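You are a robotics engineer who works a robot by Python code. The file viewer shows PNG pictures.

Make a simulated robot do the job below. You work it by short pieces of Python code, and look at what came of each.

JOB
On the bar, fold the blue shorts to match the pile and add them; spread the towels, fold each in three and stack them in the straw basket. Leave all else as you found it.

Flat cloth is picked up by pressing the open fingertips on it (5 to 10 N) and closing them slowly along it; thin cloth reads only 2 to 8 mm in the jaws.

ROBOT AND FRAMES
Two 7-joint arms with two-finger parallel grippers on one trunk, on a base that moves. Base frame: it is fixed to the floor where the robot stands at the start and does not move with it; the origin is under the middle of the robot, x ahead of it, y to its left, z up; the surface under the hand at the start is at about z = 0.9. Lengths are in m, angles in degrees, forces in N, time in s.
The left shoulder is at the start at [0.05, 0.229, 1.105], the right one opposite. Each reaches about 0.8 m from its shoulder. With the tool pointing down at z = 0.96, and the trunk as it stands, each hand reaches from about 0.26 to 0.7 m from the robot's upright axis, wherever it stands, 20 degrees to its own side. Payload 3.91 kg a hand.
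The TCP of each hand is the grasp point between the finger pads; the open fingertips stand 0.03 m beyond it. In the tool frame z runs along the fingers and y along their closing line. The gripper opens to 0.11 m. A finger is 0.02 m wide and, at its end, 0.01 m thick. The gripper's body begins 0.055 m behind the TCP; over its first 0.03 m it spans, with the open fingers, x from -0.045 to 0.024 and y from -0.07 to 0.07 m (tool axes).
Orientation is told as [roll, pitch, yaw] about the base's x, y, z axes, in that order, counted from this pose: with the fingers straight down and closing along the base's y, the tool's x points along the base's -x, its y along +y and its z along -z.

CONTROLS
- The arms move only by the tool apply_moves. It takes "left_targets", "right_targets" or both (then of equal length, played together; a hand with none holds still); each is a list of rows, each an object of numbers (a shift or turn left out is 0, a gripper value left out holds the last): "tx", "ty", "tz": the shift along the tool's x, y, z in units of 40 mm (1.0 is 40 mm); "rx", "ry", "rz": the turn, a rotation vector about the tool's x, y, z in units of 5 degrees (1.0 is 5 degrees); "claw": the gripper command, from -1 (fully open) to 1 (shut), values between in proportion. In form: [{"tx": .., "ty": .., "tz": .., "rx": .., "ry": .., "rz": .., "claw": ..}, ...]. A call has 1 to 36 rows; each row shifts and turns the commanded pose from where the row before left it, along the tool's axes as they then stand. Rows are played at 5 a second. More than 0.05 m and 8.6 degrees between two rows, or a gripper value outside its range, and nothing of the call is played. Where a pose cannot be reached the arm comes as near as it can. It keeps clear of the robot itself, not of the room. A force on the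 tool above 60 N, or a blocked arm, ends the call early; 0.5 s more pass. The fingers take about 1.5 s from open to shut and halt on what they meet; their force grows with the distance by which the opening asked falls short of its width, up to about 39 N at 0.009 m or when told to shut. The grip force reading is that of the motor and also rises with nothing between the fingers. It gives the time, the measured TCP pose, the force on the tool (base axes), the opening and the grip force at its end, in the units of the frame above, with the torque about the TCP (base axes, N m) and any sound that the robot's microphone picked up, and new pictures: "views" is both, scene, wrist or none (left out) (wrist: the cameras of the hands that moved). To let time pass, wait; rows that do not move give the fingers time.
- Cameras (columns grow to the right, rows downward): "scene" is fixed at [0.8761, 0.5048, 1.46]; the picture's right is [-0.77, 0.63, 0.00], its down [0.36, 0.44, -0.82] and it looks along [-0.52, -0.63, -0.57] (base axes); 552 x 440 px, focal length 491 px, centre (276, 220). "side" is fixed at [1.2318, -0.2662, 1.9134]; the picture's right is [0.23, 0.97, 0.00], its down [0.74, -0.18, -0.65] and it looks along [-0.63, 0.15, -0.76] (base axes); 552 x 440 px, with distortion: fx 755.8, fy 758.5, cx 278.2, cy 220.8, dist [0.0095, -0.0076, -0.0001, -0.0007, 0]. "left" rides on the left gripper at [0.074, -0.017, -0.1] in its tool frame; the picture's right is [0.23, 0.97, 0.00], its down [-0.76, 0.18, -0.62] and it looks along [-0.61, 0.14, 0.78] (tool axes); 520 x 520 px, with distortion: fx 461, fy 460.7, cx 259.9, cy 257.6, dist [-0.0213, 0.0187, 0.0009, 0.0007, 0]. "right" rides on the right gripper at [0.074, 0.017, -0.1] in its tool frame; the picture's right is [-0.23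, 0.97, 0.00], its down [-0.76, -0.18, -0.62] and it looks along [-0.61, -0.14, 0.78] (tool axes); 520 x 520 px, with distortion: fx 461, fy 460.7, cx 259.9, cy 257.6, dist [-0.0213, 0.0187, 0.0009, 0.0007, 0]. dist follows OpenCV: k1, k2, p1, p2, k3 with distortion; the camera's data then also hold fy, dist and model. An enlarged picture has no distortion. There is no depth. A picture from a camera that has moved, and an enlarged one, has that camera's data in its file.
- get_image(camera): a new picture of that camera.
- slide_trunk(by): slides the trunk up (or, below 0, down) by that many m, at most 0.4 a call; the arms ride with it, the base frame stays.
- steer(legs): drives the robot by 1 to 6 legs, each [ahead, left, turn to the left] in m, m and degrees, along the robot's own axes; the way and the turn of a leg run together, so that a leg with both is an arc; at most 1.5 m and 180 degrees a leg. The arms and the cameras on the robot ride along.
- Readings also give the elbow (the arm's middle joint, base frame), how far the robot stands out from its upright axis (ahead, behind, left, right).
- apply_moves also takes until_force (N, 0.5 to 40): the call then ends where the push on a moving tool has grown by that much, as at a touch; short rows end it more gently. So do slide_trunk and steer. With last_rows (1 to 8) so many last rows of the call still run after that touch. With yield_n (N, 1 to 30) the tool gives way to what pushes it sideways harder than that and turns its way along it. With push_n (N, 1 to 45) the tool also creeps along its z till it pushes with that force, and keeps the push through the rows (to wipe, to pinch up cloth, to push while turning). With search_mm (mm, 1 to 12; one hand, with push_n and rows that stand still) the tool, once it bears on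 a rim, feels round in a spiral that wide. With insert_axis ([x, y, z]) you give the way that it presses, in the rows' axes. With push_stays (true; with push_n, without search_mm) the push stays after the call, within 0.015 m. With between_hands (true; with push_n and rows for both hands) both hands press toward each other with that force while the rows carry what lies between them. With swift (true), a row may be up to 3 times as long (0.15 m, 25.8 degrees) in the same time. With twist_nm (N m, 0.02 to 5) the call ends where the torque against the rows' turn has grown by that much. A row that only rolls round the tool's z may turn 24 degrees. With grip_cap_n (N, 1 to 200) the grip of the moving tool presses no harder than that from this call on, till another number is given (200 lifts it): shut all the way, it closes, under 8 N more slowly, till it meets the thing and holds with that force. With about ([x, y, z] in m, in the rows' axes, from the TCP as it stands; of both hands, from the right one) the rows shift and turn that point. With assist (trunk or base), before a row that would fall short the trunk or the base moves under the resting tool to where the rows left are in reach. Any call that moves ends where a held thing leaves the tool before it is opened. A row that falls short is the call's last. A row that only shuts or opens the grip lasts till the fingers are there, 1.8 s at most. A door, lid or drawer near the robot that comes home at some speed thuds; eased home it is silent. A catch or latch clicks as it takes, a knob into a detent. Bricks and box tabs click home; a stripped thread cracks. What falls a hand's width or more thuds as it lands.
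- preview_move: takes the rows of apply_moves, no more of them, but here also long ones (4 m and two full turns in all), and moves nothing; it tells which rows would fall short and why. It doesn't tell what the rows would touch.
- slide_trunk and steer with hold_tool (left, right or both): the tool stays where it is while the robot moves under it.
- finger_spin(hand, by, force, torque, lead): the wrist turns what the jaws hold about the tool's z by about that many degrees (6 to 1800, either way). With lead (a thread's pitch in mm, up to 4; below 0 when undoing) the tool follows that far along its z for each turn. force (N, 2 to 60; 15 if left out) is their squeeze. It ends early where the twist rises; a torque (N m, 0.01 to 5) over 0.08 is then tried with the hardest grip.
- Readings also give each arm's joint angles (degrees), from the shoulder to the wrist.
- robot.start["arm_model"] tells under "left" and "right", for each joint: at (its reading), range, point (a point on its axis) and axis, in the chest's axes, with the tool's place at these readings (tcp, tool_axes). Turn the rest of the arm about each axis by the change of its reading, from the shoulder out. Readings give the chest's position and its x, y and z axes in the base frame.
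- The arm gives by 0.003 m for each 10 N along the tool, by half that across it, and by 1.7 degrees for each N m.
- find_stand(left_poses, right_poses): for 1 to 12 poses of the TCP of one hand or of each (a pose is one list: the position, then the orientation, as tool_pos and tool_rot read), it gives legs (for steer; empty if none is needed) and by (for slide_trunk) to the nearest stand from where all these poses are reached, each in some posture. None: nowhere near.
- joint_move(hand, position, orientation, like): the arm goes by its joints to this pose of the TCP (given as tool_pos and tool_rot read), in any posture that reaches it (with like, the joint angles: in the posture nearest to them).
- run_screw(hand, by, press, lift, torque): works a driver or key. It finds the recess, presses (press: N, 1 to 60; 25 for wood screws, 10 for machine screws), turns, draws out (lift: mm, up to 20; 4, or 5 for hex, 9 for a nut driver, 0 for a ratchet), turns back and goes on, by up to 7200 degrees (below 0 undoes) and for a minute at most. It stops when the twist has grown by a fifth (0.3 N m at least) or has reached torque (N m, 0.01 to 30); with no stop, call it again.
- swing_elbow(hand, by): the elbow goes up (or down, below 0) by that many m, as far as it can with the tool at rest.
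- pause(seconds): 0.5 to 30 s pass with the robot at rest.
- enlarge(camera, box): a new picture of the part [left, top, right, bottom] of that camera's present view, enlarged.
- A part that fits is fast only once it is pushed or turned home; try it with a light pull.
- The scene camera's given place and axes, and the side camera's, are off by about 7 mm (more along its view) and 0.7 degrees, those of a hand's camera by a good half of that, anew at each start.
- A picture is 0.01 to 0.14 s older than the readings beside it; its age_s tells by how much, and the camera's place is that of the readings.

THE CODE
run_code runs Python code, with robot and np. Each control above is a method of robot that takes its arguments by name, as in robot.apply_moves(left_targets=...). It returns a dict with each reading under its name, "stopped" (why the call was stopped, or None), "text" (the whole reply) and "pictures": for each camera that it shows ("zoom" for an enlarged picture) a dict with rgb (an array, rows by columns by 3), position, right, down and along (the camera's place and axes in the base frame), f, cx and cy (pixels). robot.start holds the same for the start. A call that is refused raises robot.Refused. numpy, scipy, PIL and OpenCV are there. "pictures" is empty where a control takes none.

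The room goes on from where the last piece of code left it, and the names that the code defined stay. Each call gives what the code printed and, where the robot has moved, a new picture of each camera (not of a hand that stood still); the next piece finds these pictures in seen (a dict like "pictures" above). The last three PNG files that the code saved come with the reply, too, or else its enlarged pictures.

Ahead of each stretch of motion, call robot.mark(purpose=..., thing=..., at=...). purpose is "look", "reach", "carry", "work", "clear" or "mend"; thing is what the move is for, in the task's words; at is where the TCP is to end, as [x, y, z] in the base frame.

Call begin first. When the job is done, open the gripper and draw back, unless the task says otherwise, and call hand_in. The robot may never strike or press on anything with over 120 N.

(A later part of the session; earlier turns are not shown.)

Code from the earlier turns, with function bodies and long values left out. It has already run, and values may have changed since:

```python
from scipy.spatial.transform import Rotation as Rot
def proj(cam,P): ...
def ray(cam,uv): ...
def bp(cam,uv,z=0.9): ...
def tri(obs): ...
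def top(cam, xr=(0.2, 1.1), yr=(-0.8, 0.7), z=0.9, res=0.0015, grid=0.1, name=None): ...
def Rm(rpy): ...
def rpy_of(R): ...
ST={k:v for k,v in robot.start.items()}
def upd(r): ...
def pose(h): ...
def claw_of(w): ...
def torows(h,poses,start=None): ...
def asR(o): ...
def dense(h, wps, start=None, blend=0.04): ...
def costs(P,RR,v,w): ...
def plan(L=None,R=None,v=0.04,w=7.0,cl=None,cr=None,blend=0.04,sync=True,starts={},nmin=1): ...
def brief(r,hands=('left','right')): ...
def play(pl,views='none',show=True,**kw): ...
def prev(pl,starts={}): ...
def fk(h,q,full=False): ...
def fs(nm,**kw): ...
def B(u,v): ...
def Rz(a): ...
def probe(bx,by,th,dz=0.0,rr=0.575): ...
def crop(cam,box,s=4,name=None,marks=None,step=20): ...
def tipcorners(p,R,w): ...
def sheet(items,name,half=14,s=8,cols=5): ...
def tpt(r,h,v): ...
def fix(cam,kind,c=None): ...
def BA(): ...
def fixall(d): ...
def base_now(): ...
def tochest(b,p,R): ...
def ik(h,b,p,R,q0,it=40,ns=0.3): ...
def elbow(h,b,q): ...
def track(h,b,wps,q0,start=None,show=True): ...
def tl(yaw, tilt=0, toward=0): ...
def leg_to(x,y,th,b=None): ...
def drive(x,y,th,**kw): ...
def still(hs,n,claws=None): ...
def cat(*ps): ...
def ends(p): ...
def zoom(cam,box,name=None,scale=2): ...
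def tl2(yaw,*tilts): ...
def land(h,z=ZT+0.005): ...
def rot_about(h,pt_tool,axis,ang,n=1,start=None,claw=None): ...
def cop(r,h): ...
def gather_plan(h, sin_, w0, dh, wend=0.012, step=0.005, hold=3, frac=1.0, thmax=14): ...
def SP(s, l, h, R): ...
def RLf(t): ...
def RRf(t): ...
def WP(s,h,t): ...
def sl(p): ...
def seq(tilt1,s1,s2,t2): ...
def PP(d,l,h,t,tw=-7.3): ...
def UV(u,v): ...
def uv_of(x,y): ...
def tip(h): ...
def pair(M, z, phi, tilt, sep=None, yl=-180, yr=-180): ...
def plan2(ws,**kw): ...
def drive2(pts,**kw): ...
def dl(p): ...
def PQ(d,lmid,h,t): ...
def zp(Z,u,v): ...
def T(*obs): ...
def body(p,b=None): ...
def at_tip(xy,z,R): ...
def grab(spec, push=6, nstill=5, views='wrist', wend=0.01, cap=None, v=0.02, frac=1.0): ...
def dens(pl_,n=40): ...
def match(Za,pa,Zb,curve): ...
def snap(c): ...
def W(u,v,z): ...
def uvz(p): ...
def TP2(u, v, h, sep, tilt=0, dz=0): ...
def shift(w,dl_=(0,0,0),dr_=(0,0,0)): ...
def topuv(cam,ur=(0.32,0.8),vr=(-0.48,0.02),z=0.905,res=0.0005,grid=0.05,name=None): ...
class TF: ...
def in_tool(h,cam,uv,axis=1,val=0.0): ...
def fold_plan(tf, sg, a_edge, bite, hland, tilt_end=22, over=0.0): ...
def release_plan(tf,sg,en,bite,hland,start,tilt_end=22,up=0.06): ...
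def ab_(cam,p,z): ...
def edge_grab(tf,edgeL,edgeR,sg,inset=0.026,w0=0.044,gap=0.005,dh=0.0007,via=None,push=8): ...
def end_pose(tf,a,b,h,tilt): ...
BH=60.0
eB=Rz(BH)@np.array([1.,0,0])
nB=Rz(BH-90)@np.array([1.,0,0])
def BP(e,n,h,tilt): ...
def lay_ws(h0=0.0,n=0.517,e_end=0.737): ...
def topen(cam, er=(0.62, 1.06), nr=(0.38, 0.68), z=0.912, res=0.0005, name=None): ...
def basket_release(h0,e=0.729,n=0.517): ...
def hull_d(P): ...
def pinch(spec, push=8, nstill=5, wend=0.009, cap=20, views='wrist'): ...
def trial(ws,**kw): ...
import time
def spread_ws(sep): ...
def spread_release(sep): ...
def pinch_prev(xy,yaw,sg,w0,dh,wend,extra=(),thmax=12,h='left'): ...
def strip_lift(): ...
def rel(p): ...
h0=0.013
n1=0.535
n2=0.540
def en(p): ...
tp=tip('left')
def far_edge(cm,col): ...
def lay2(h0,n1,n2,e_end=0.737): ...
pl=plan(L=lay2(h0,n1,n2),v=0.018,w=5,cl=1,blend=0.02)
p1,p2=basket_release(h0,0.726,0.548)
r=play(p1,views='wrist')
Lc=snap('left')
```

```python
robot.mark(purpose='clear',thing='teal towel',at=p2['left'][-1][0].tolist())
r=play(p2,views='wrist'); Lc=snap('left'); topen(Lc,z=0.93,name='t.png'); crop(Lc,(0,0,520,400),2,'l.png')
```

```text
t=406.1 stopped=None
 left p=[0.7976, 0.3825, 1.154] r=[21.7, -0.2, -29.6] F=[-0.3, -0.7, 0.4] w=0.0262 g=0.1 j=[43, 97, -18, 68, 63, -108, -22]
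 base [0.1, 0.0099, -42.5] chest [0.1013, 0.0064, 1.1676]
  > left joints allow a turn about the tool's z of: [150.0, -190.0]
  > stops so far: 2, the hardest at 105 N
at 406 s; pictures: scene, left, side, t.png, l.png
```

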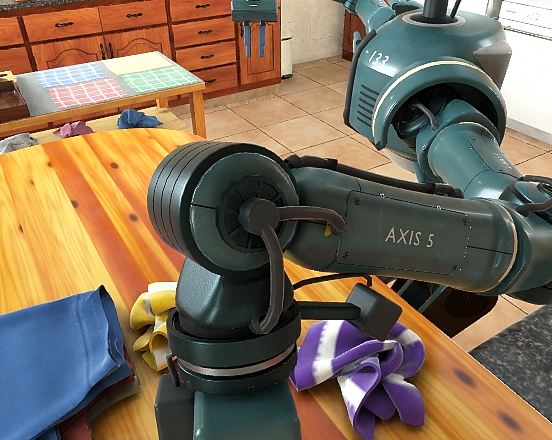

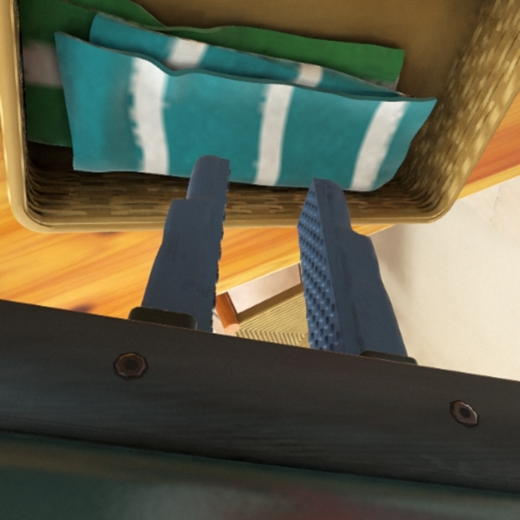

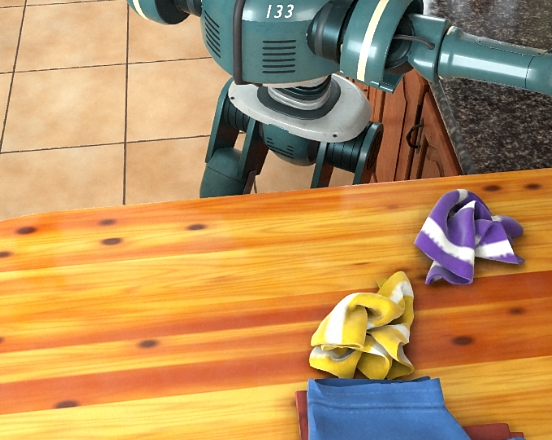

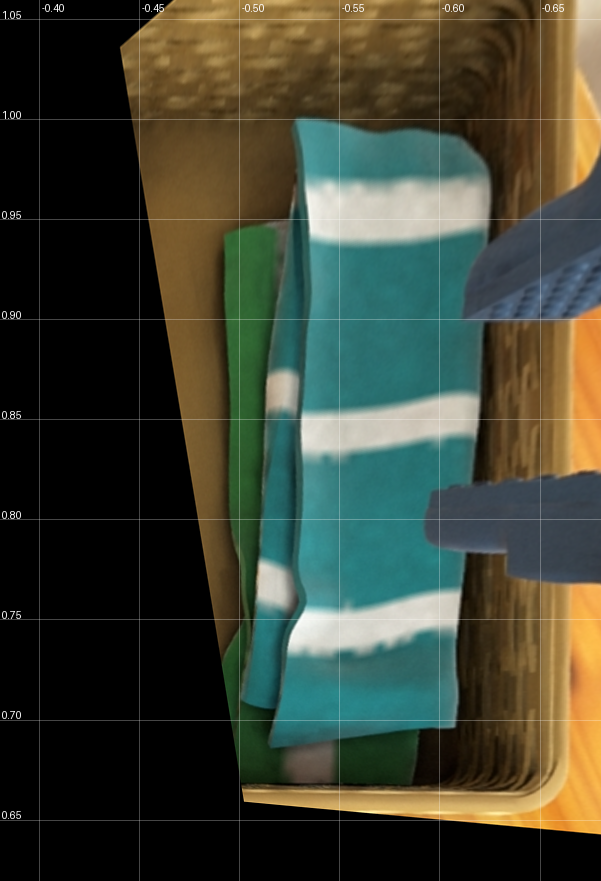

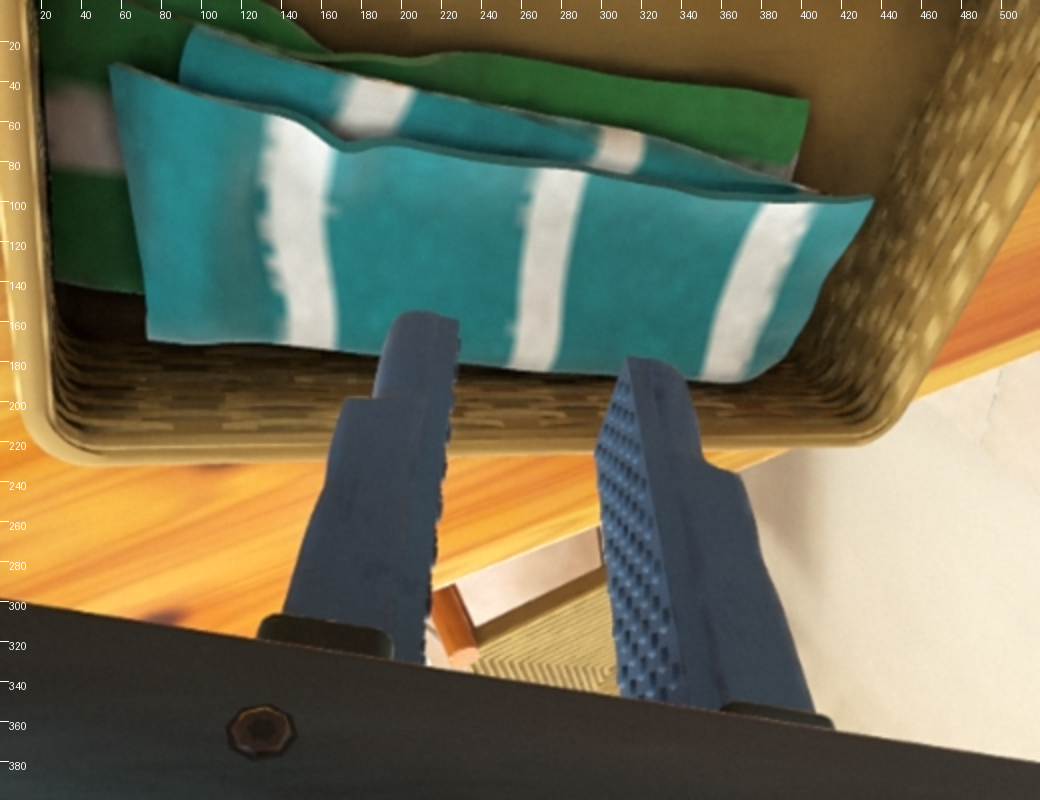

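```python
La=snap('left'); ZLa=zoom('left',(0,0,200,200),'l.png',2)
print(en(La['position']))
b=base_now()
def from_body(p,R,b): return (Rz(b[2])@np.array([p[0],p[1],0])+[b[0],b[1],p[2]],Rz(b[2])@R)
def cam_of(h,p,R):
    cm=dict(snap(h)); p0,R0=pose(h); Q=R@R0.T
    cm['position']=p+Q@(cm['position']-p0)
    for k in('right','down','along'): cm[k]=Q@cm[k]
    return cm
Rb=tl2(-78,(98,102)); pb=np.array([0.42,-0.36,1.27])
RV=from_body(pb,Rb,b); print(RV[0])
cm=cam_of('right',*RV)
tg=np.array([e_*eB+n_*nB+[0,0,z_] for e_,n_,z_ in((0.97,0.55,0.92),(0.97,0.55,1.2),(0.67,0.43,0.97),(0.67,0.62,0.97))]); print(np.round(proj(cm,tg)[0]),en(cm['position']))
track('right',b,[RV],ST['right_joint angles'],start=pose('right'))
print(np.round(proj(cm,tipcorners(*RV,0.022))[0]))
```

```text
[0.6724 0.4241 1.2416]
[ 0.16644401 -0.53926773  1.27      ]
[[341. 125.]
 [327.  29.]
 [306. 146.]
 [380. 130.]] [-0.4965  0.4272  1.3307]
  right [ 0.166 -0.539  1.27 ] [180.  82.  59.] q [105  72 -96  70  12 102 -79] err 0.000 0.0 elbow [-0.13 -0.48  1.2 ]
[[247. 222.]
 [220. 227.]
 [232. 171.]
 [202. 178.]
 [310. 210.]
 [340. 204.]
 [300. 157.]
 [331. 150.]]
at 406 s; pictures: l.png
```

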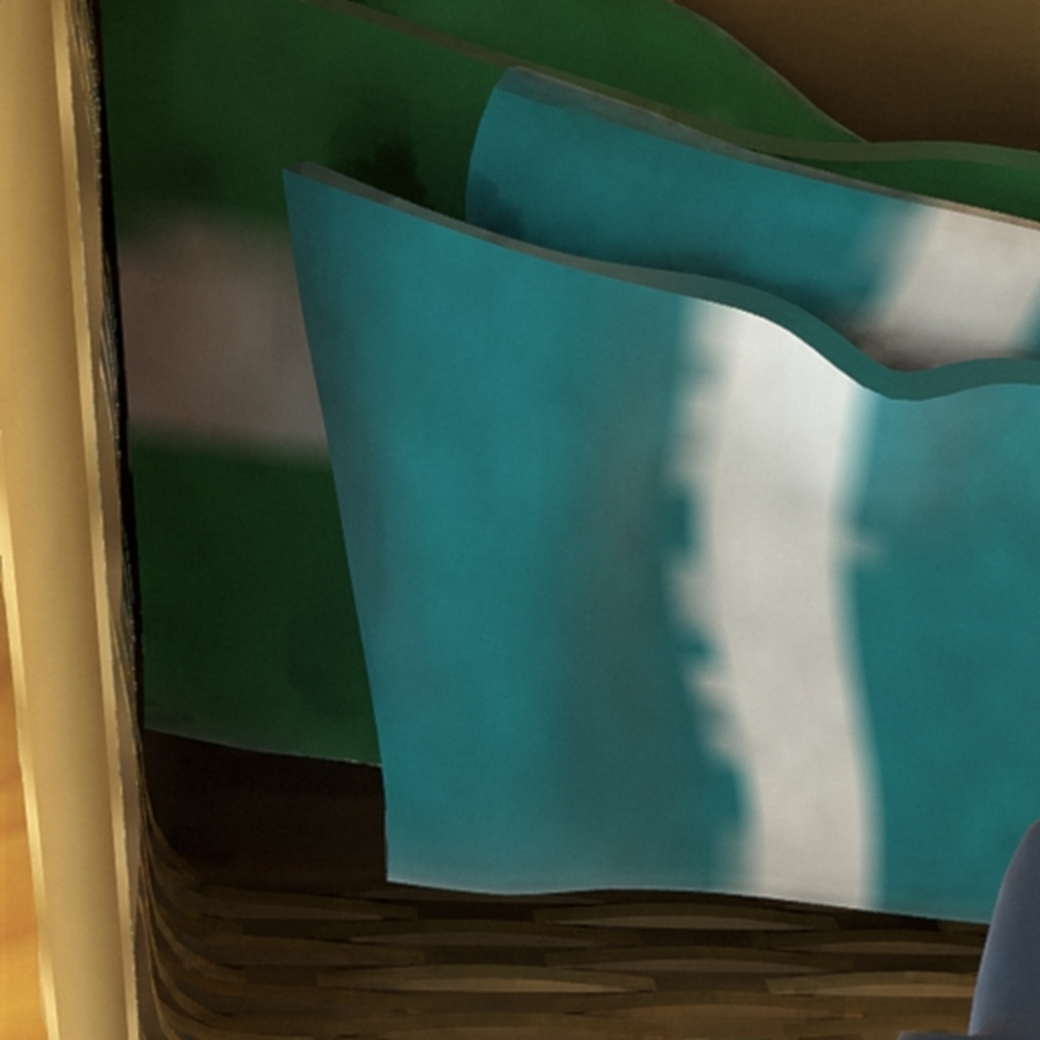

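```python
RVb=(np.array([0.42,-0.36,1.29]),tl2(-82,(93,98)))
RV=from_body(*RVb,b); cm=cam_of('right',*RV); print(np.round(proj(cm,tg)[0]))
pl=plan(L=[BP(0.727,0.555,0.105,2)],R=[RV],v=0.03,w=7.5,cl=claw_of(0.030),cr=claw_of(0.022),sync=False); r=prev(pl); assert 'short' not in r['text']
robot.mark(purpose='mend',thing='teal towel, square on the stack',at=BP(0.745,0.555,0.02,0)[0].tolist())
r=play(pl,views='wrist')
Lb=snap('left'); crop(Lb,(0,0,520,400),2,'l.png'); Rb_=snap('right'); c_=proj(Rb_,(0.85*eB+0.53*nB+[0,0,0.94])[None])[0][0]
ZRb=zoom('right',(c_[0]-50,c_[1]-50,c_[0]+50,c_[1]+50),'r.png',2)
```

```text
[[305.  98.]
 [287.  -1.]
 [272. 122.]
 [345. 104.]]
11 rows: every row is in reach
t=408.9 stopped=None
 left p=[0.8431, 0.35, 1.0436] r=[2.2, 0.1, -30.2] F=[-0.2, -0.4, 0.4] w=0.0301 g=0.1 j=[-34, 105, 19, 40, 108, -89, -31]
 right p=[0.1661, -0.5395, 1.2903] r=[-177.4, 87.0, 58.1] F=[2.1, 0.1, -1.1] w=0.0218 g=0.0 j=[120, 72, -109, 72, 10, 99, -77]
 base [0.1, 0.0099, -42.5] chest [0.1012, 0.0065, 1.1667]
  > left joints allow a turn about the tool's z of: [140.0, -210.0]
  > right joints allow a turn about the tool's z of: [260.0, -100.0]
  > stops so far: 2, the hardest at 105 N
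at 409 s; pictures: scene, right, left, side, l.png, r.png
```

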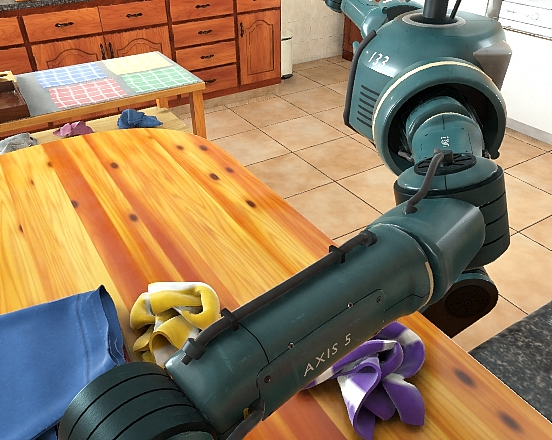

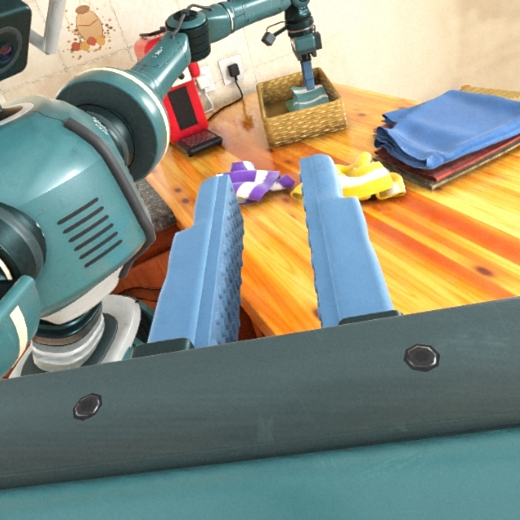

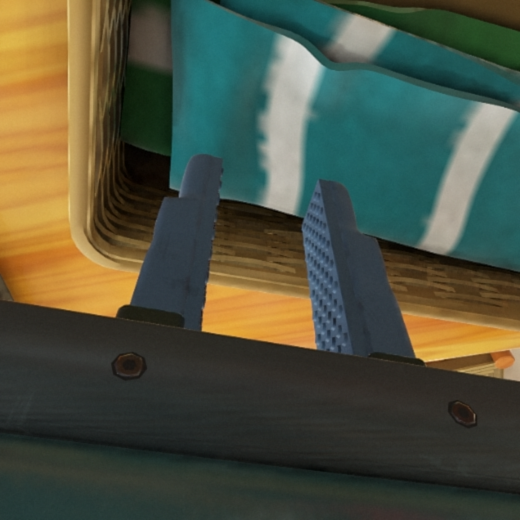

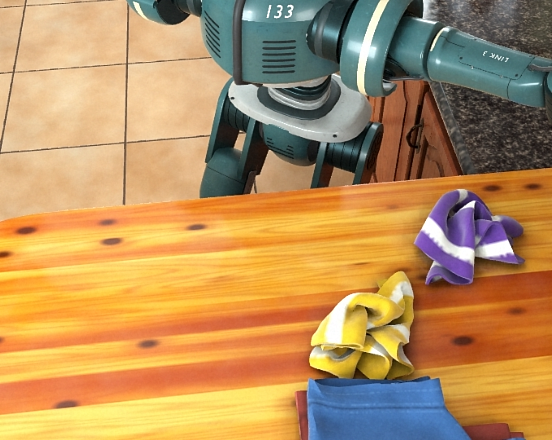

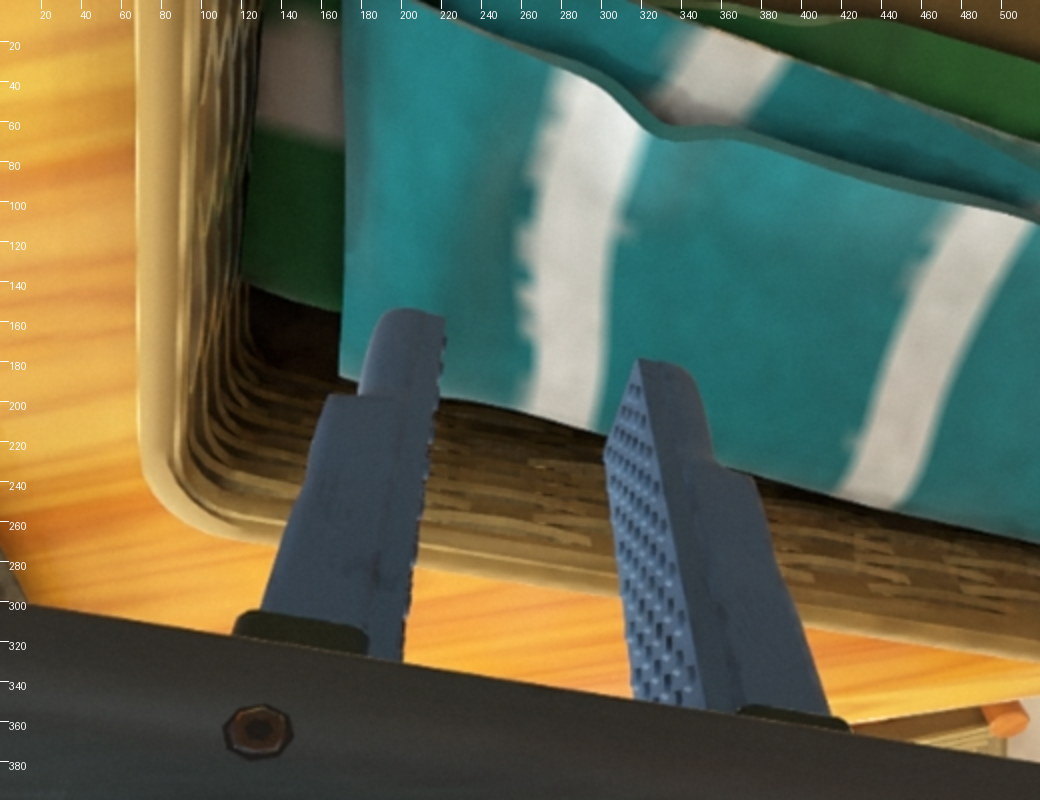

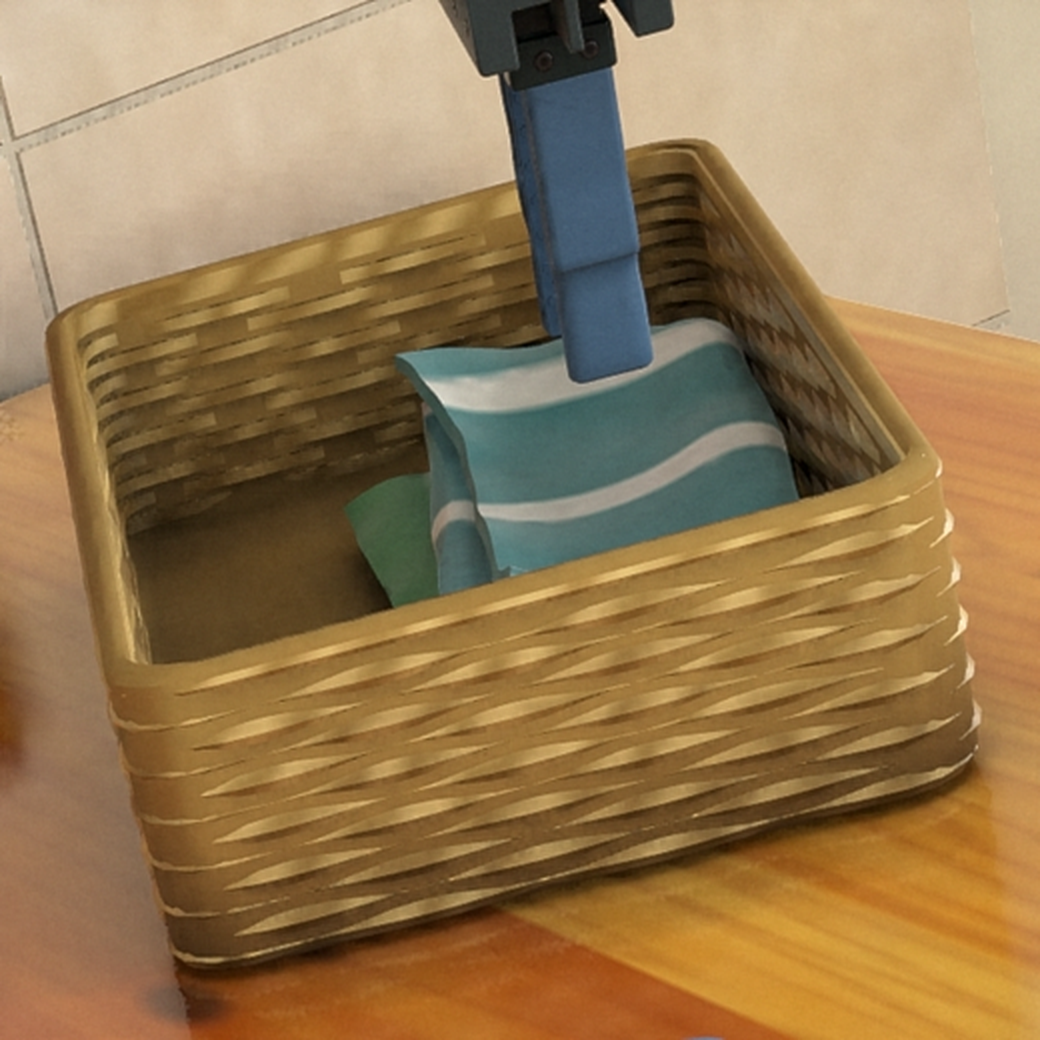

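```python
print(ST['left_elbow'])
for nm,a_,b_ in [('teal top end far corner',(74,169.5),(169,187)),('st1 hem a',(132.5,57),(275,34)),('st1 hem b',(167,75),(322,65)),('st1 fold a',(176,38),(350,11)),('st1 fold b',(206,44),(394,25)),('green far edge at wall',(27,140),(121,139)),('green stripe at wall',(24.5,83),(126,61)),('st2 hem a',(267,84),(478,100)),('st2 hem b',(292,86),(517,111)),('st1 far a',(139,172),(263,206)),('st1 far b',(167,174),(299,214))]:
    p,e=T((La,a_),(Lb,b_)); print(nm,en(p),e)
tc=tipcorners(*pose('left'),ST['left_grip_width']); print(proj(ZRb,tc)[0]*2); print([en(t) for t in tc])
for nm,a_,r_ in [('teal far top corner',(436,98),(397,355)),('green far corner',(404,48),(345,510)),('st2 hem',(279,84),(480,512)),('st2 fold',(310,65),(436,530)),('rim near right in',(27,212),(905,455)),('rim far right in',(437,208),(697,150))]:
    p,e=T((La,a_),zp(ZRb,*r_)); print(nm,en(p),e)
```

```text
[0.5399, 0.319, 1.228]
teal top end far corner [0.693  0.5777 0.9817] 0.6
st1 hem a [0.727  0.5195 0.9473] 2.5
st1 hem b [0.7497 0.528  0.9455] 2.3
st1 fold a [0.7575 0.5085 0.9302] 1.6
st1 fold b [0.7797 0.5104 0.9257] 1.5
green far edge at wall [0.668  0.5768 0.9489] 0.9
green stripe at wall [0.6682 0.5432 0.9441] 1.7
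st2 hem a [0.8349 0.5337 0.9225] 0.4
st2 hem b [0.8587 0.5346 0.9199] 0.4
st1 far a [0.7315 0.5776 0.9837] 0.8
st1 far b [0.7166 0.513  1.0921] 0.4
[[689.61838836 361.38872611]
 [696.43382276 373.52564668]
 [610.21942713 381.70535541]
 [616.47952605 393.96438827]
 [669.65474776 325.83748956]
 [663.19920674 314.34146684]
 [591.88175565 345.79504152]
 [585.95176982 334.18246285]]
[array([0.7107, 0.565 , 1.013 ]), array([0.7007, 0.565 , 1.0126]), array([0.7108, 0.545 , 1.0131]), array([0.7008, 0.545 , 1.0127]), array([0.7408, 0.5652, 1.0142]), array([0.7508, 0.5652, 1.0146]), array([0.7409, 0.5452, 1.0142]), array([0.7509, 0.5452, 1.0146])]
teal far top corner [0.9618 0.5127 0.9647] 2.3
green far corner [0.9413 0.488  0.93  ] 2.6
st2 hem [0.8271 0.5189 0.955 ] 2.8
st2 fold [0.8531 0.5072 0.9448] 2.1
rim near right in [0.666  0.6049 0.9899] 2.6
rim far right in [1.0068 0.6107 0.986 ] 2.9
at 409 s; pictures: none, as the robot has not moved
```

```python
def aim_fix(Z,P,uv2):
    d1=ray(Z,(uv2[0]/2,uv2[1]/2)); d1/=np.linalg.norm(d1); d2=P-Z['position']; d2/=np.linalg.norm(d2)
    ax=np.cross(d1,d2); return Rot.from_rotvec(ax/np.linalg.norm(ax)*np.arcsin(np.linalg.norm(ax))).as_matrix()
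QR=aim_fix(ZRb,(tc[1]+tc[3])/2,(612.5,375))
def rfix(Z):
    Z=dict(Z)
    for k in('right','down','along'): Z[k]=QR@Z[k]
    return Z
ZR=rfix(ZRb)
for nm,a_,r_ in [('teal far top corner',(436,98),(397,355)),('green far corner',(404,48),(345,510)),('st2 hem',(279,84),(480,512)),('st2 fold',(310,65),(436,530)),('st3 hem',(393,101),(440,400)),('rim near right in',(27,212),(905,455)),('rim far right in',(437,208),(697,150))]:
    p,e=T((La,a_),zp(ZR,*r_)); print(nm,en(p),e)
def on_e(Z,u,v,e0):
    d=ray(Z,(u/2,v/2)); t=(e0-np.dot(Z['position'],eB))/np.dot(d,eB); return en(Z['position']+t*d)
print('st2 far top',on_e(ZR,760,430,0.84),'side',on_e(ZR,795,490,0.84),'mid',on_e(ZR,620,490,0.835),'rimL',on_e(ZR,135,660,0.667))
```

```text
teal far top corner [0.9754 0.5214 0.9536] 2.5
green far corner [0.951  0.4955 0.9202] 2.6
st2 hem [0.8327 0.5264 0.9464] 1.6
st2 fold [0.8594 0.5145 0.936 ] 2.6
st3 hem [0.9372 0.5291 0.9486] 2.0
rim near right in [0.6658 0.6128 0.9836] 5.4
rim far right in [1.0258 0.6237 0.9734] 6.1
st2 far top [0.84   0.6083 0.9473] side [0.84   0.6154 0.9287] mid [0.835  0.5671 0.9425] rimL [0.667  0.4252 0.9846]
at 409 s; pictures: none, as the robot has not moved
```

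```python
nG=0.556
def BPi(e_in,n,h,tilt,w):
    # pose with the inner (far) fingertip's pad edge at e_in, height h
    R=tl2(BH-90,(tilt,BH)); Q=e_in*eB+n*nB+np.array([0,0,0.908+h]); return (Q-R@np.array([0,w/2,0.03]),R)
pa=plan(L=[BPi(0.746,nG,0.045,-3,0.030)],v=0.02); 
pb=plan(L=[BPi(0.746,nG,0.022,-3,0.030)],v=0.008,starts=ends(pa))
rows=[(*BPi(0.746,nG,0.022,-3,0.030),None)]*4
rows+=[(*BPi(e_,nG,0.022,-3,0.030),None) for e_ in (0.749,0.754,0.759,0.764)]
rows+=[(*BPi(0.764,nG,0.022,t_,w_),claw_of(w_)) for t_,w_ in ((-3,0.038),(-2.5,0.047),(-2,0.056),(-1,0.064),(0,0.066),(0,0.066))]
r=prev({'left':pa['left']+pb['left']+rows}); assert 'short' not in r['text']
r=play(cat(pa,pb)); assert not r['stopped']
r=play({'left':rows},push_n=4,views='wrist')
print([en(t) for t in tipcorners(*pose('left'),ST['left_grip_width'])],ST['left_elbow'])
Lc=snap('left'); crop(Lc,(0,0,520,400),2,'l.png'); ZR=rfix(zoom('right',(c_[0]-50,c_[1]-50,c_[0]+50,c_[1]+50),'r.png',2))
```

```text
23 rows: left hand would fall short: row 15, 16, 17 (row 15: joint 1 at its end (1 is at the shoulder); short by 0.004 m and 0.0 degrees; another posture of the arm reaches the last pose; with assist the robot looks for a place from which the rows are in reach)
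Traceback (most recent call last):
  File "code156", line 11, in <module>
    r=prev({'left':pa['left']+pb['left']+rows}); assert 'short' not in r['text']
                                                        ^^^^^^^^^^^^^^^^^^^^^^^^
AssertionError
at 409 s; pictures: scene, side
```

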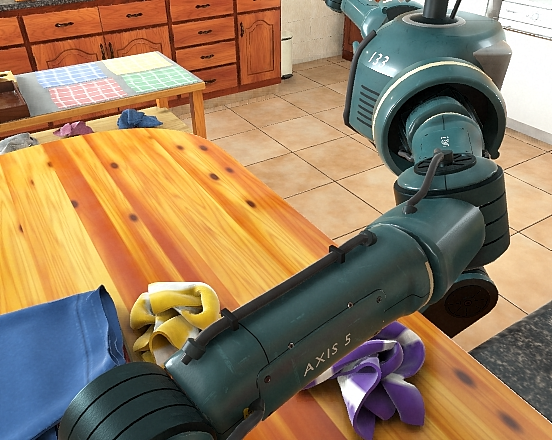

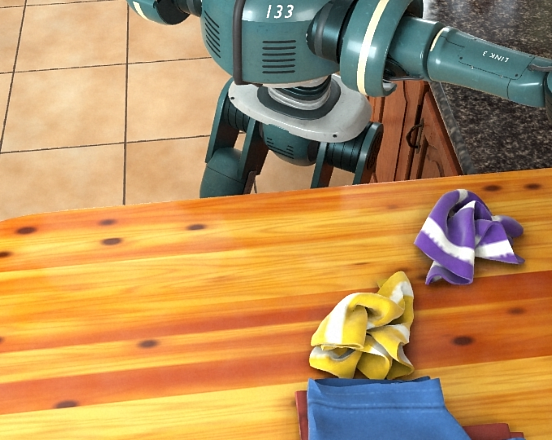

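```python
def mk(t0):
    pa=plan(L=[BPi(0.744,nG,0.045,t0,0.030)],v=0.02); 
    pb=plan(L=[BPi(0.744,nG,0.022,t0,0.030)],v=0.008,starts=ends(pa))
    rows=[(*BPi(0.744,nG,0.022,t0,0.030),None)]*4
    rows+=[(*BPi(e_,nG,0.022,t0,0.030),None) for e_ in (0.747,0.752,0.757,0.762)]
    rows+=[(*BPi(0.762,nG,0.022,t0,w_),claw_of(w_)) for w_ in (0.038,0.047,0.056,0.064,0.064)]
    return pa,pb,rows
for t0 in (0,1):
    pa,pb,rows=mk(t0)
    r=prev({'left':pa['left']+pb['left']+rows})
    low=[(p-[0,0,0.012],R,c) for p,R,c in rows]
    r=prev({'left':pa['left']+pb['left']+low+[(*BPi(0.762,nG,0.01,2,0.012),1)]})
lift=[BPi(0.762,nG,0.02,2,0.012),BP(0.775,nG,0.06,12),BP(0.85,nG,0.15,32),BP(0.91,0.55,0.25,48),BP(0.925,0.535,0.32,55)]
r=prev(plan(L=lift,v=0.03))
track('left',base_now(),lift,ST['left_joint angles'],start=pose('left'))
```

```text
22 rows: every row is in reach
23 rows: left hand would fall short: row 17 (row 17: joint 1 at its end (1 is at the shoulder); short by 0.004 m and 0.0 degrees; another posture of the arm reaches the last pose; with assist the robot looks for a place from which the rows are in reach)
22 rows: every row is in reach
23 rows: left hand would fall short: row 23 (row 23: joint 1 at its end (1 is at the shoulder); short by 0.005 m and 0.0 degrees; another posture of the arm reaches the last pose; with assist the robot looks for a place from which the rows are in reach)
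15 rows: left hand would fall short: row 12, 13 (row 12: joint 4 at its end (1 is at the shoulder); short by 0.011 m and 1.0 degrees; the last pose is in reach with the trunk moved by 0.05 m; with assist the robot looks for a place from which the rows are in reach)
  left [0.859 0.376 0.958] [  2.   0. -30.] q [-64 113   1  26 153 -75 -46] err 0.002 0.4 elbow [0.57 0.28 1.2 ]
  left [0.866 0.388 0.997] [ 12.   0. -30.] q [-44 112  -3  36 130 -70 -36] err 0.000 0.0 elbow [0.56 0.29 1.23]
  left [0.899 0.444 1.083] [ 32.  -0. -30.] q [-42 115  -3  29 114 -66 -35] err 0.000 0.0 elbow [0.56 0.29 1.25]
  left [0.92  0.494 1.178] [ 48.  -0. -30.] q [-51 117   4  10 109 -62 -43] err 0.005 0.7 elbow [0.57 0.26 1.24]
  left [0.914 0.512 1.245] [ 55.  -0. -30.] q [-41 119   0  12 100 -61 -44] err 0.007 1.0 elbow [0.56 0.27 1.27]
at 409 s; pictures: scene, side
```

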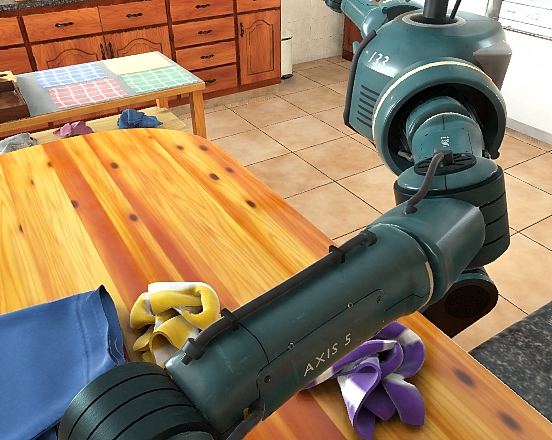

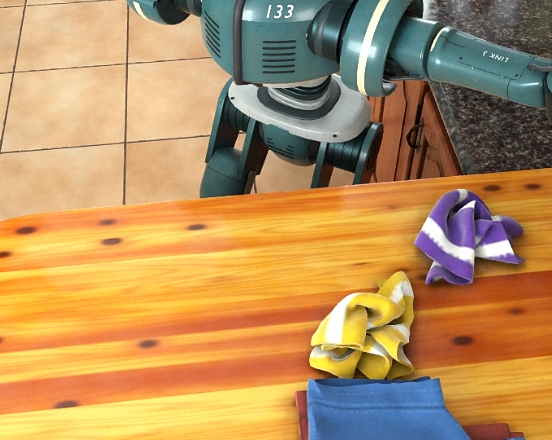

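```python
nG=0.553
def BPi(e_in,n,h,tilt,w,roll=4):
    R=tl2(BH-90,(tilt,BH),(roll,BH-90)); Q=e_in*eB+n*nB+np.array([0,0,0.908+h]); return (Q-R@np.array([0,w/2,0.03]),R)
pa,pb,rows=mk(0)
r=prev({'left':pa['left']+pb['left']+rows})
low=[(p-[0,0,0.013],R,c) for p,R,c in rows]
r=prev({'left':pa['left']+pb['left']+low+[(*BPi(0.762,nG,0.009,1,0.035),1),(*BPi(0.762,nG,0.009,4,0.012),1)]})
ok='short' not in r['text']
lift=[BPi(0.762,nG,0.02,4,0.012),BP(0.775,nG,0.06,15),BP(0.85,nG,0.15,38),BP(0.905,0.545,0.25,56),BP(0.915,0.53,0.32,60)]
r=prev(plan(L=lift,v=0.03))
if ok:
    r=play(cat(pa,pb)); assert not r['stopped']
    r=play({'left':rows},push_n=4,views='wrist')
    print([en(t) for t in tipcorners(*pose('left'),ST['left_grip_width'])],ST['left_elbow'])
    Lc=snap('left'); crop(Lc,(0,0,520,400),2,'l.png'); ZR=rfix(zoom('right',(c_[0]-50,c_[1]-50,c_[0]+50,c_[1]+50),'r.png',2))
```

```text
22 rows: every row is in reach
24 rows: every row is in reach
15 rows: every row is in reach
t=411.1 stopped=None
 left p=[0.8412, 0.355, 0.9631] r=[0.0, -3.8, -30.2] F=[-1.7, 0.0, 6.2] w=0.0304 g=0.8 j=[-41, 98, 20, 43, 112, -77, -32]
 base [0.1, 0.0099, -42.5] chest [0.1004, 0.006, 1.1671]
  > left joints allow a turn about the tool's z of: [140.0, -210.0]
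  > stops so far: 2, the hardest at 105 N
t=413.9 stopped=None
 left p=[0.843, 0.3582, 0.9623] r=[0.0, -4.4, -29.8] F=[0.3, 0.9, 3.2] w=0.0646 g=1.2 j=[-41, 98, 20, 43, 113, -77, -33]
 base [0.1, 0.0099, -42.5] chest [0.1009, 0.0062, 1.1667]
  > left joints allow a turn about the tool's z of: [140.0, -210.0]
  > stops so far: 2, the hardest at 105 N
[array([0.6995, 0.5633, 0.9332]), array([0.6895, 0.5634, 0.9332]), array([0.6994, 0.5434, 0.9316]), array([0.6894, 0.5434, 0.9316]), array([0.7641, 0.5631, 0.9332]), array([0.7741, 0.5631, 0.9332]), array([0.764 , 0.5432, 0.9316]), array([0.774 , 0.5431, 0.9316])] [0.5339, 0.3351, 1.1941]
at 414 s; pictures: scene, left, side, l.png, r.png
```

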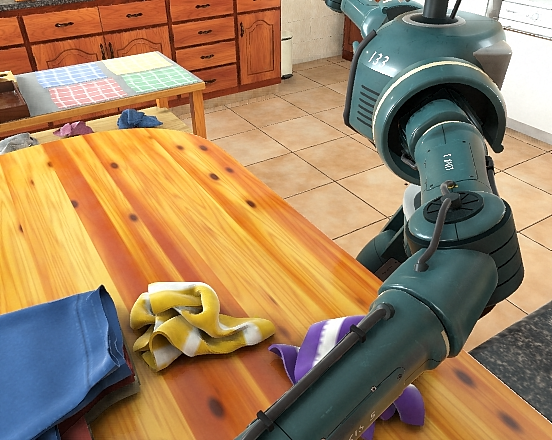

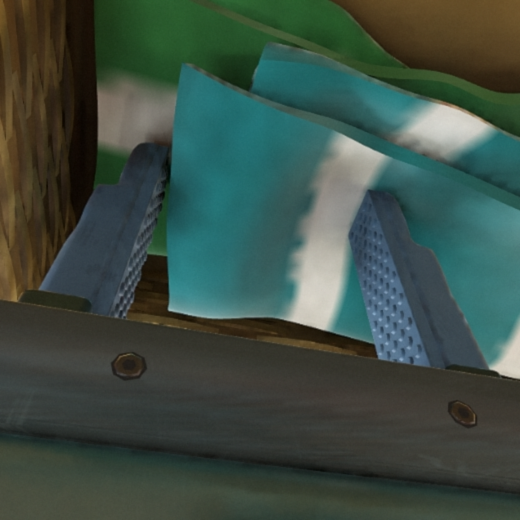

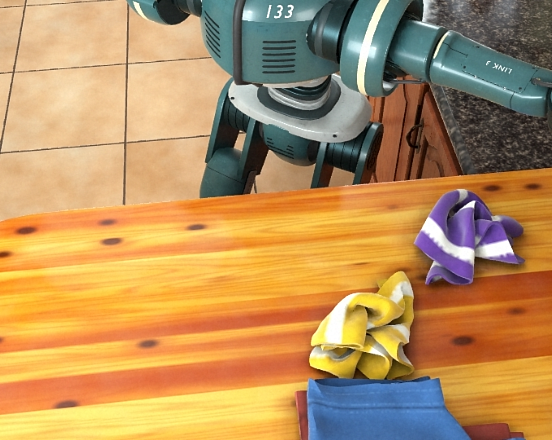

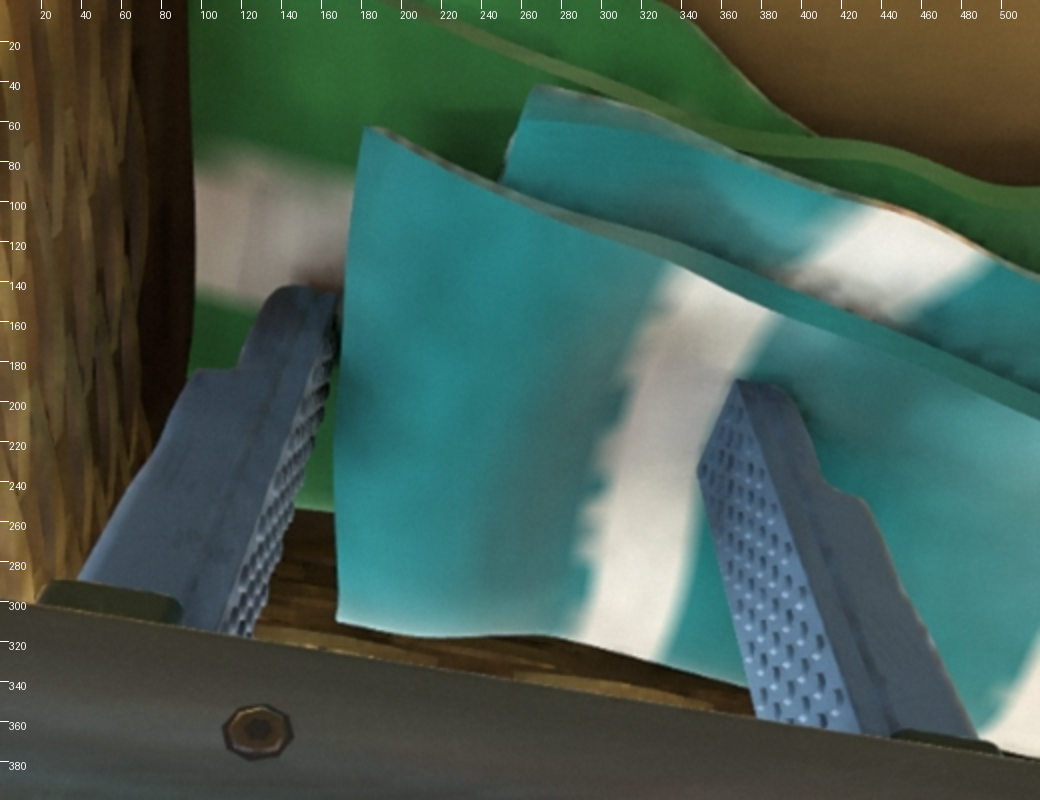

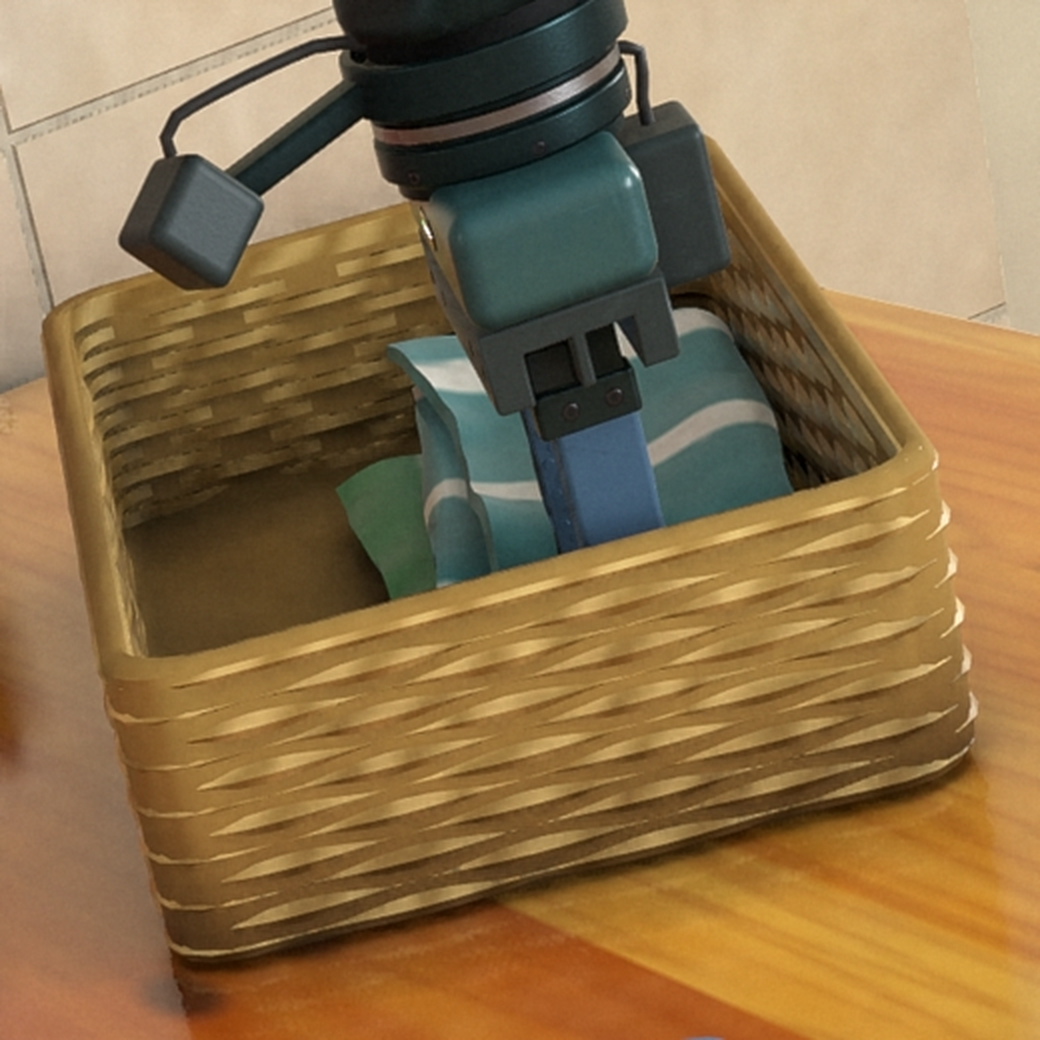

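```python
rows=[]
for w_ in (0.0645,0.059,0.053,0.047,0.041,0.035,0.029,0.024):
    t_=min(np.degrees(np.arcsin(0.006/(w_+0.01))),11); rows.append((*BPi(0.764,nG,0.0245,t_,w_),claw_of(w_)))
r=prev({'left':rows}); assert 'short' not in r['text']
r=play({'left':rows},push_n=4,views='wrist')
print([en(t) for t in tipcorners(*pose('left'),ST['left_grip_width'])])
zoom('left',(130,0,430,330),'l.png',2)
```

```text
8 rows: every row is in reach
t=416.1 stopped=None
 left p=[0.8503, 0.3715, 0.9599] r=[10.1, -3.7, -30.0] F=[0.1, 0.2, 3.1] w=0.0230 g=1.7 j=[-30, 95, 16, 50, 95, -74, -25]
 base [0.1, 0.0099, -42.5] chest [0.101, 0.0061, 1.1667]
  > left joints allow a turn about the tool's z of: [140.0, -190.0]
  > stops so far: 2, the hardest at 105 N
[array([0.7408, 0.5626, 0.9291]), array([0.731 , 0.5628, 0.9273]), array([0.7408, 0.5427, 0.9278]), array([0.731 , 0.5428, 0.926 ]), array([0.7635, 0.5624, 0.9331]), array([0.7733, 0.5623, 0.9348]), array([0.7635, 0.5424, 0.9318]), array([0.7733, 0.5423, 0.9335])]
at 416 s; pictures: scene, left, side, l.png
```

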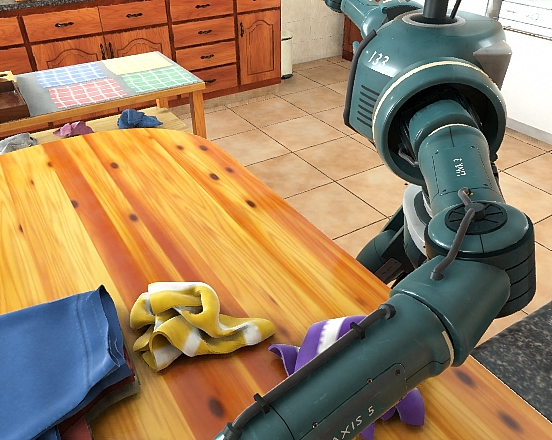

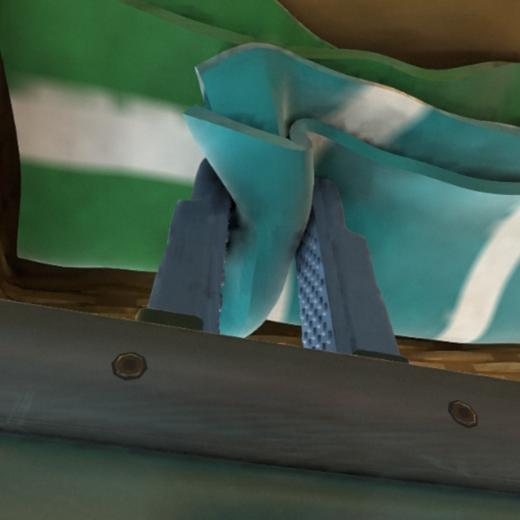

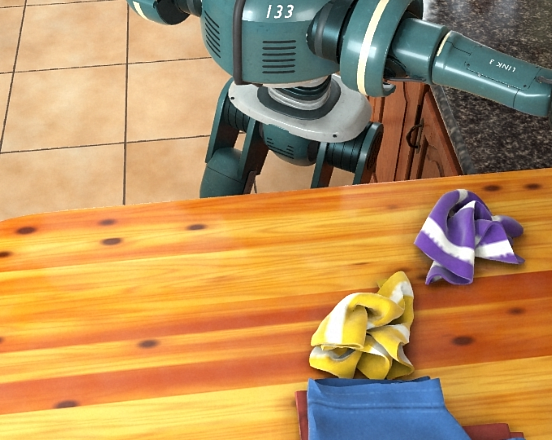

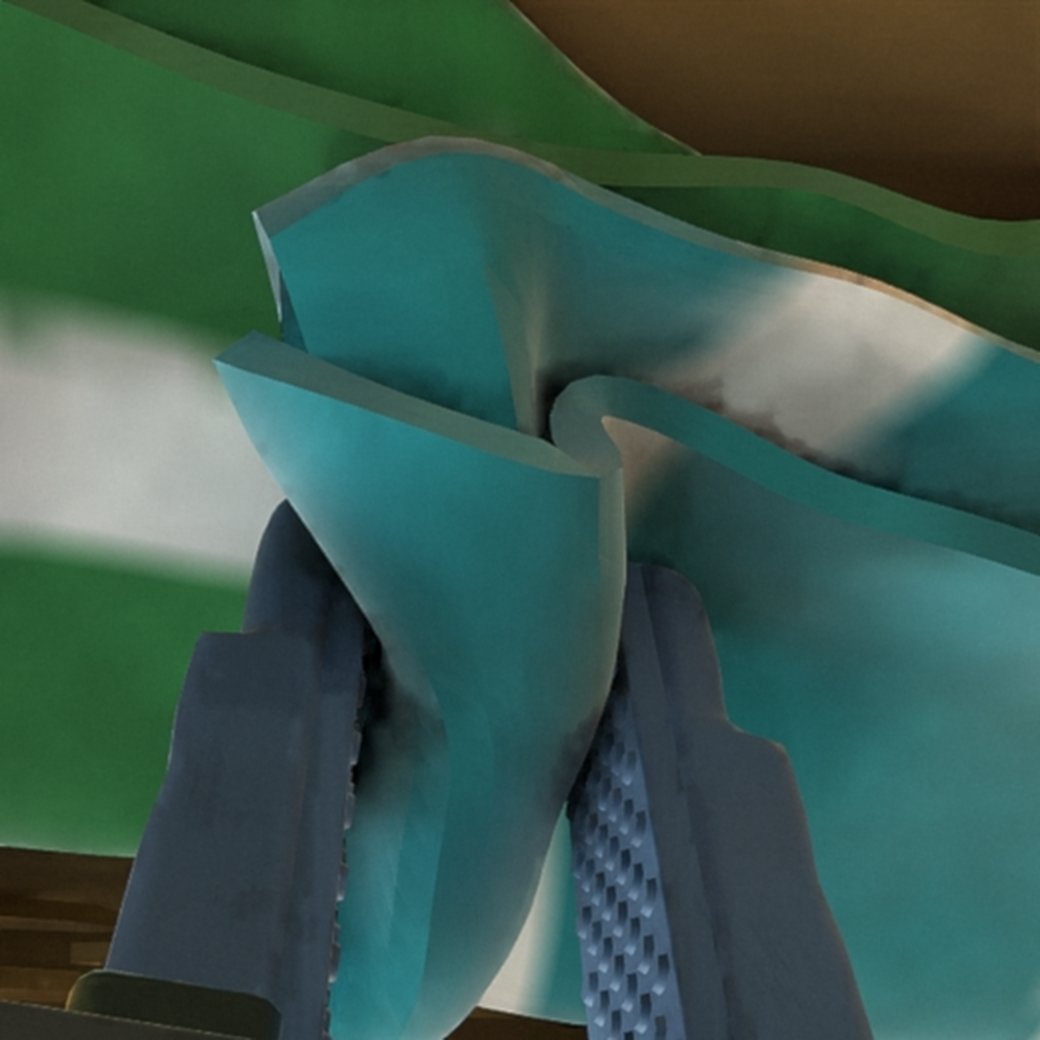

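```python
rows=[(*BPi(0.764,nG,0.0245,12,0.017),claw_of(0.017)),(*BPi(0.764,nG,0.0245,12,0.012),claw_of(0.010))]+[(*BPi(0.764,nG,0.0245,12,0.011),1.0)]*3
r=play({'left':rows},push_n=4,grip_cap_n=20)
assert ST['left_grip_width']>0.006
r=play(plan(L=[BP(0.768,nG,0.065,16)],v=0.015,cl=1),views='wrist')
zoom('left',(130,0,430,330),'l.png',2); ZR=rfix(zoom('right',(c_[0]-50,c_[1]-50,c_[0]+50,c_[1]+50),'r.png',2))
```

```text
t=417.6 stopped=None
 left p=[0.8526, 0.3752, 0.9617] r=[12.1, -4.2, -29.8] F=[-0.8, -1.1, 4.0] w=0.0118 g=17.2 j=[-28, 94, 15, 51, 91, -74, -23]
 base [0.1, 0.0099, -42.5] chest [0.1008, 0.0058, 1.1667]
  > left joints allow a turn about the tool's z of: [140.0, -190.0]
  > stops so far: 2, the hardest at 105 N
t=418.7 stopped=None
 left p=[0.8592, 0.3816, 0.9992] r=[15.8, 0.1, -30.1] F=[-0.3, -0.6, 0.1] w=0.0106 g=18.6 j=[-32, 101, 15, 47, 94, -77, -25]
 base [0.1, 0.0099, -42.5] chest [0.1012, 0.0062, 1.1667]
  > left joints allow a turn about the tool's z of: [140.0, -200.0]
  > stops so far: 2, the hardest at 105 N
at 419 s; pictures: scene, left, side, l.png, r.png
```

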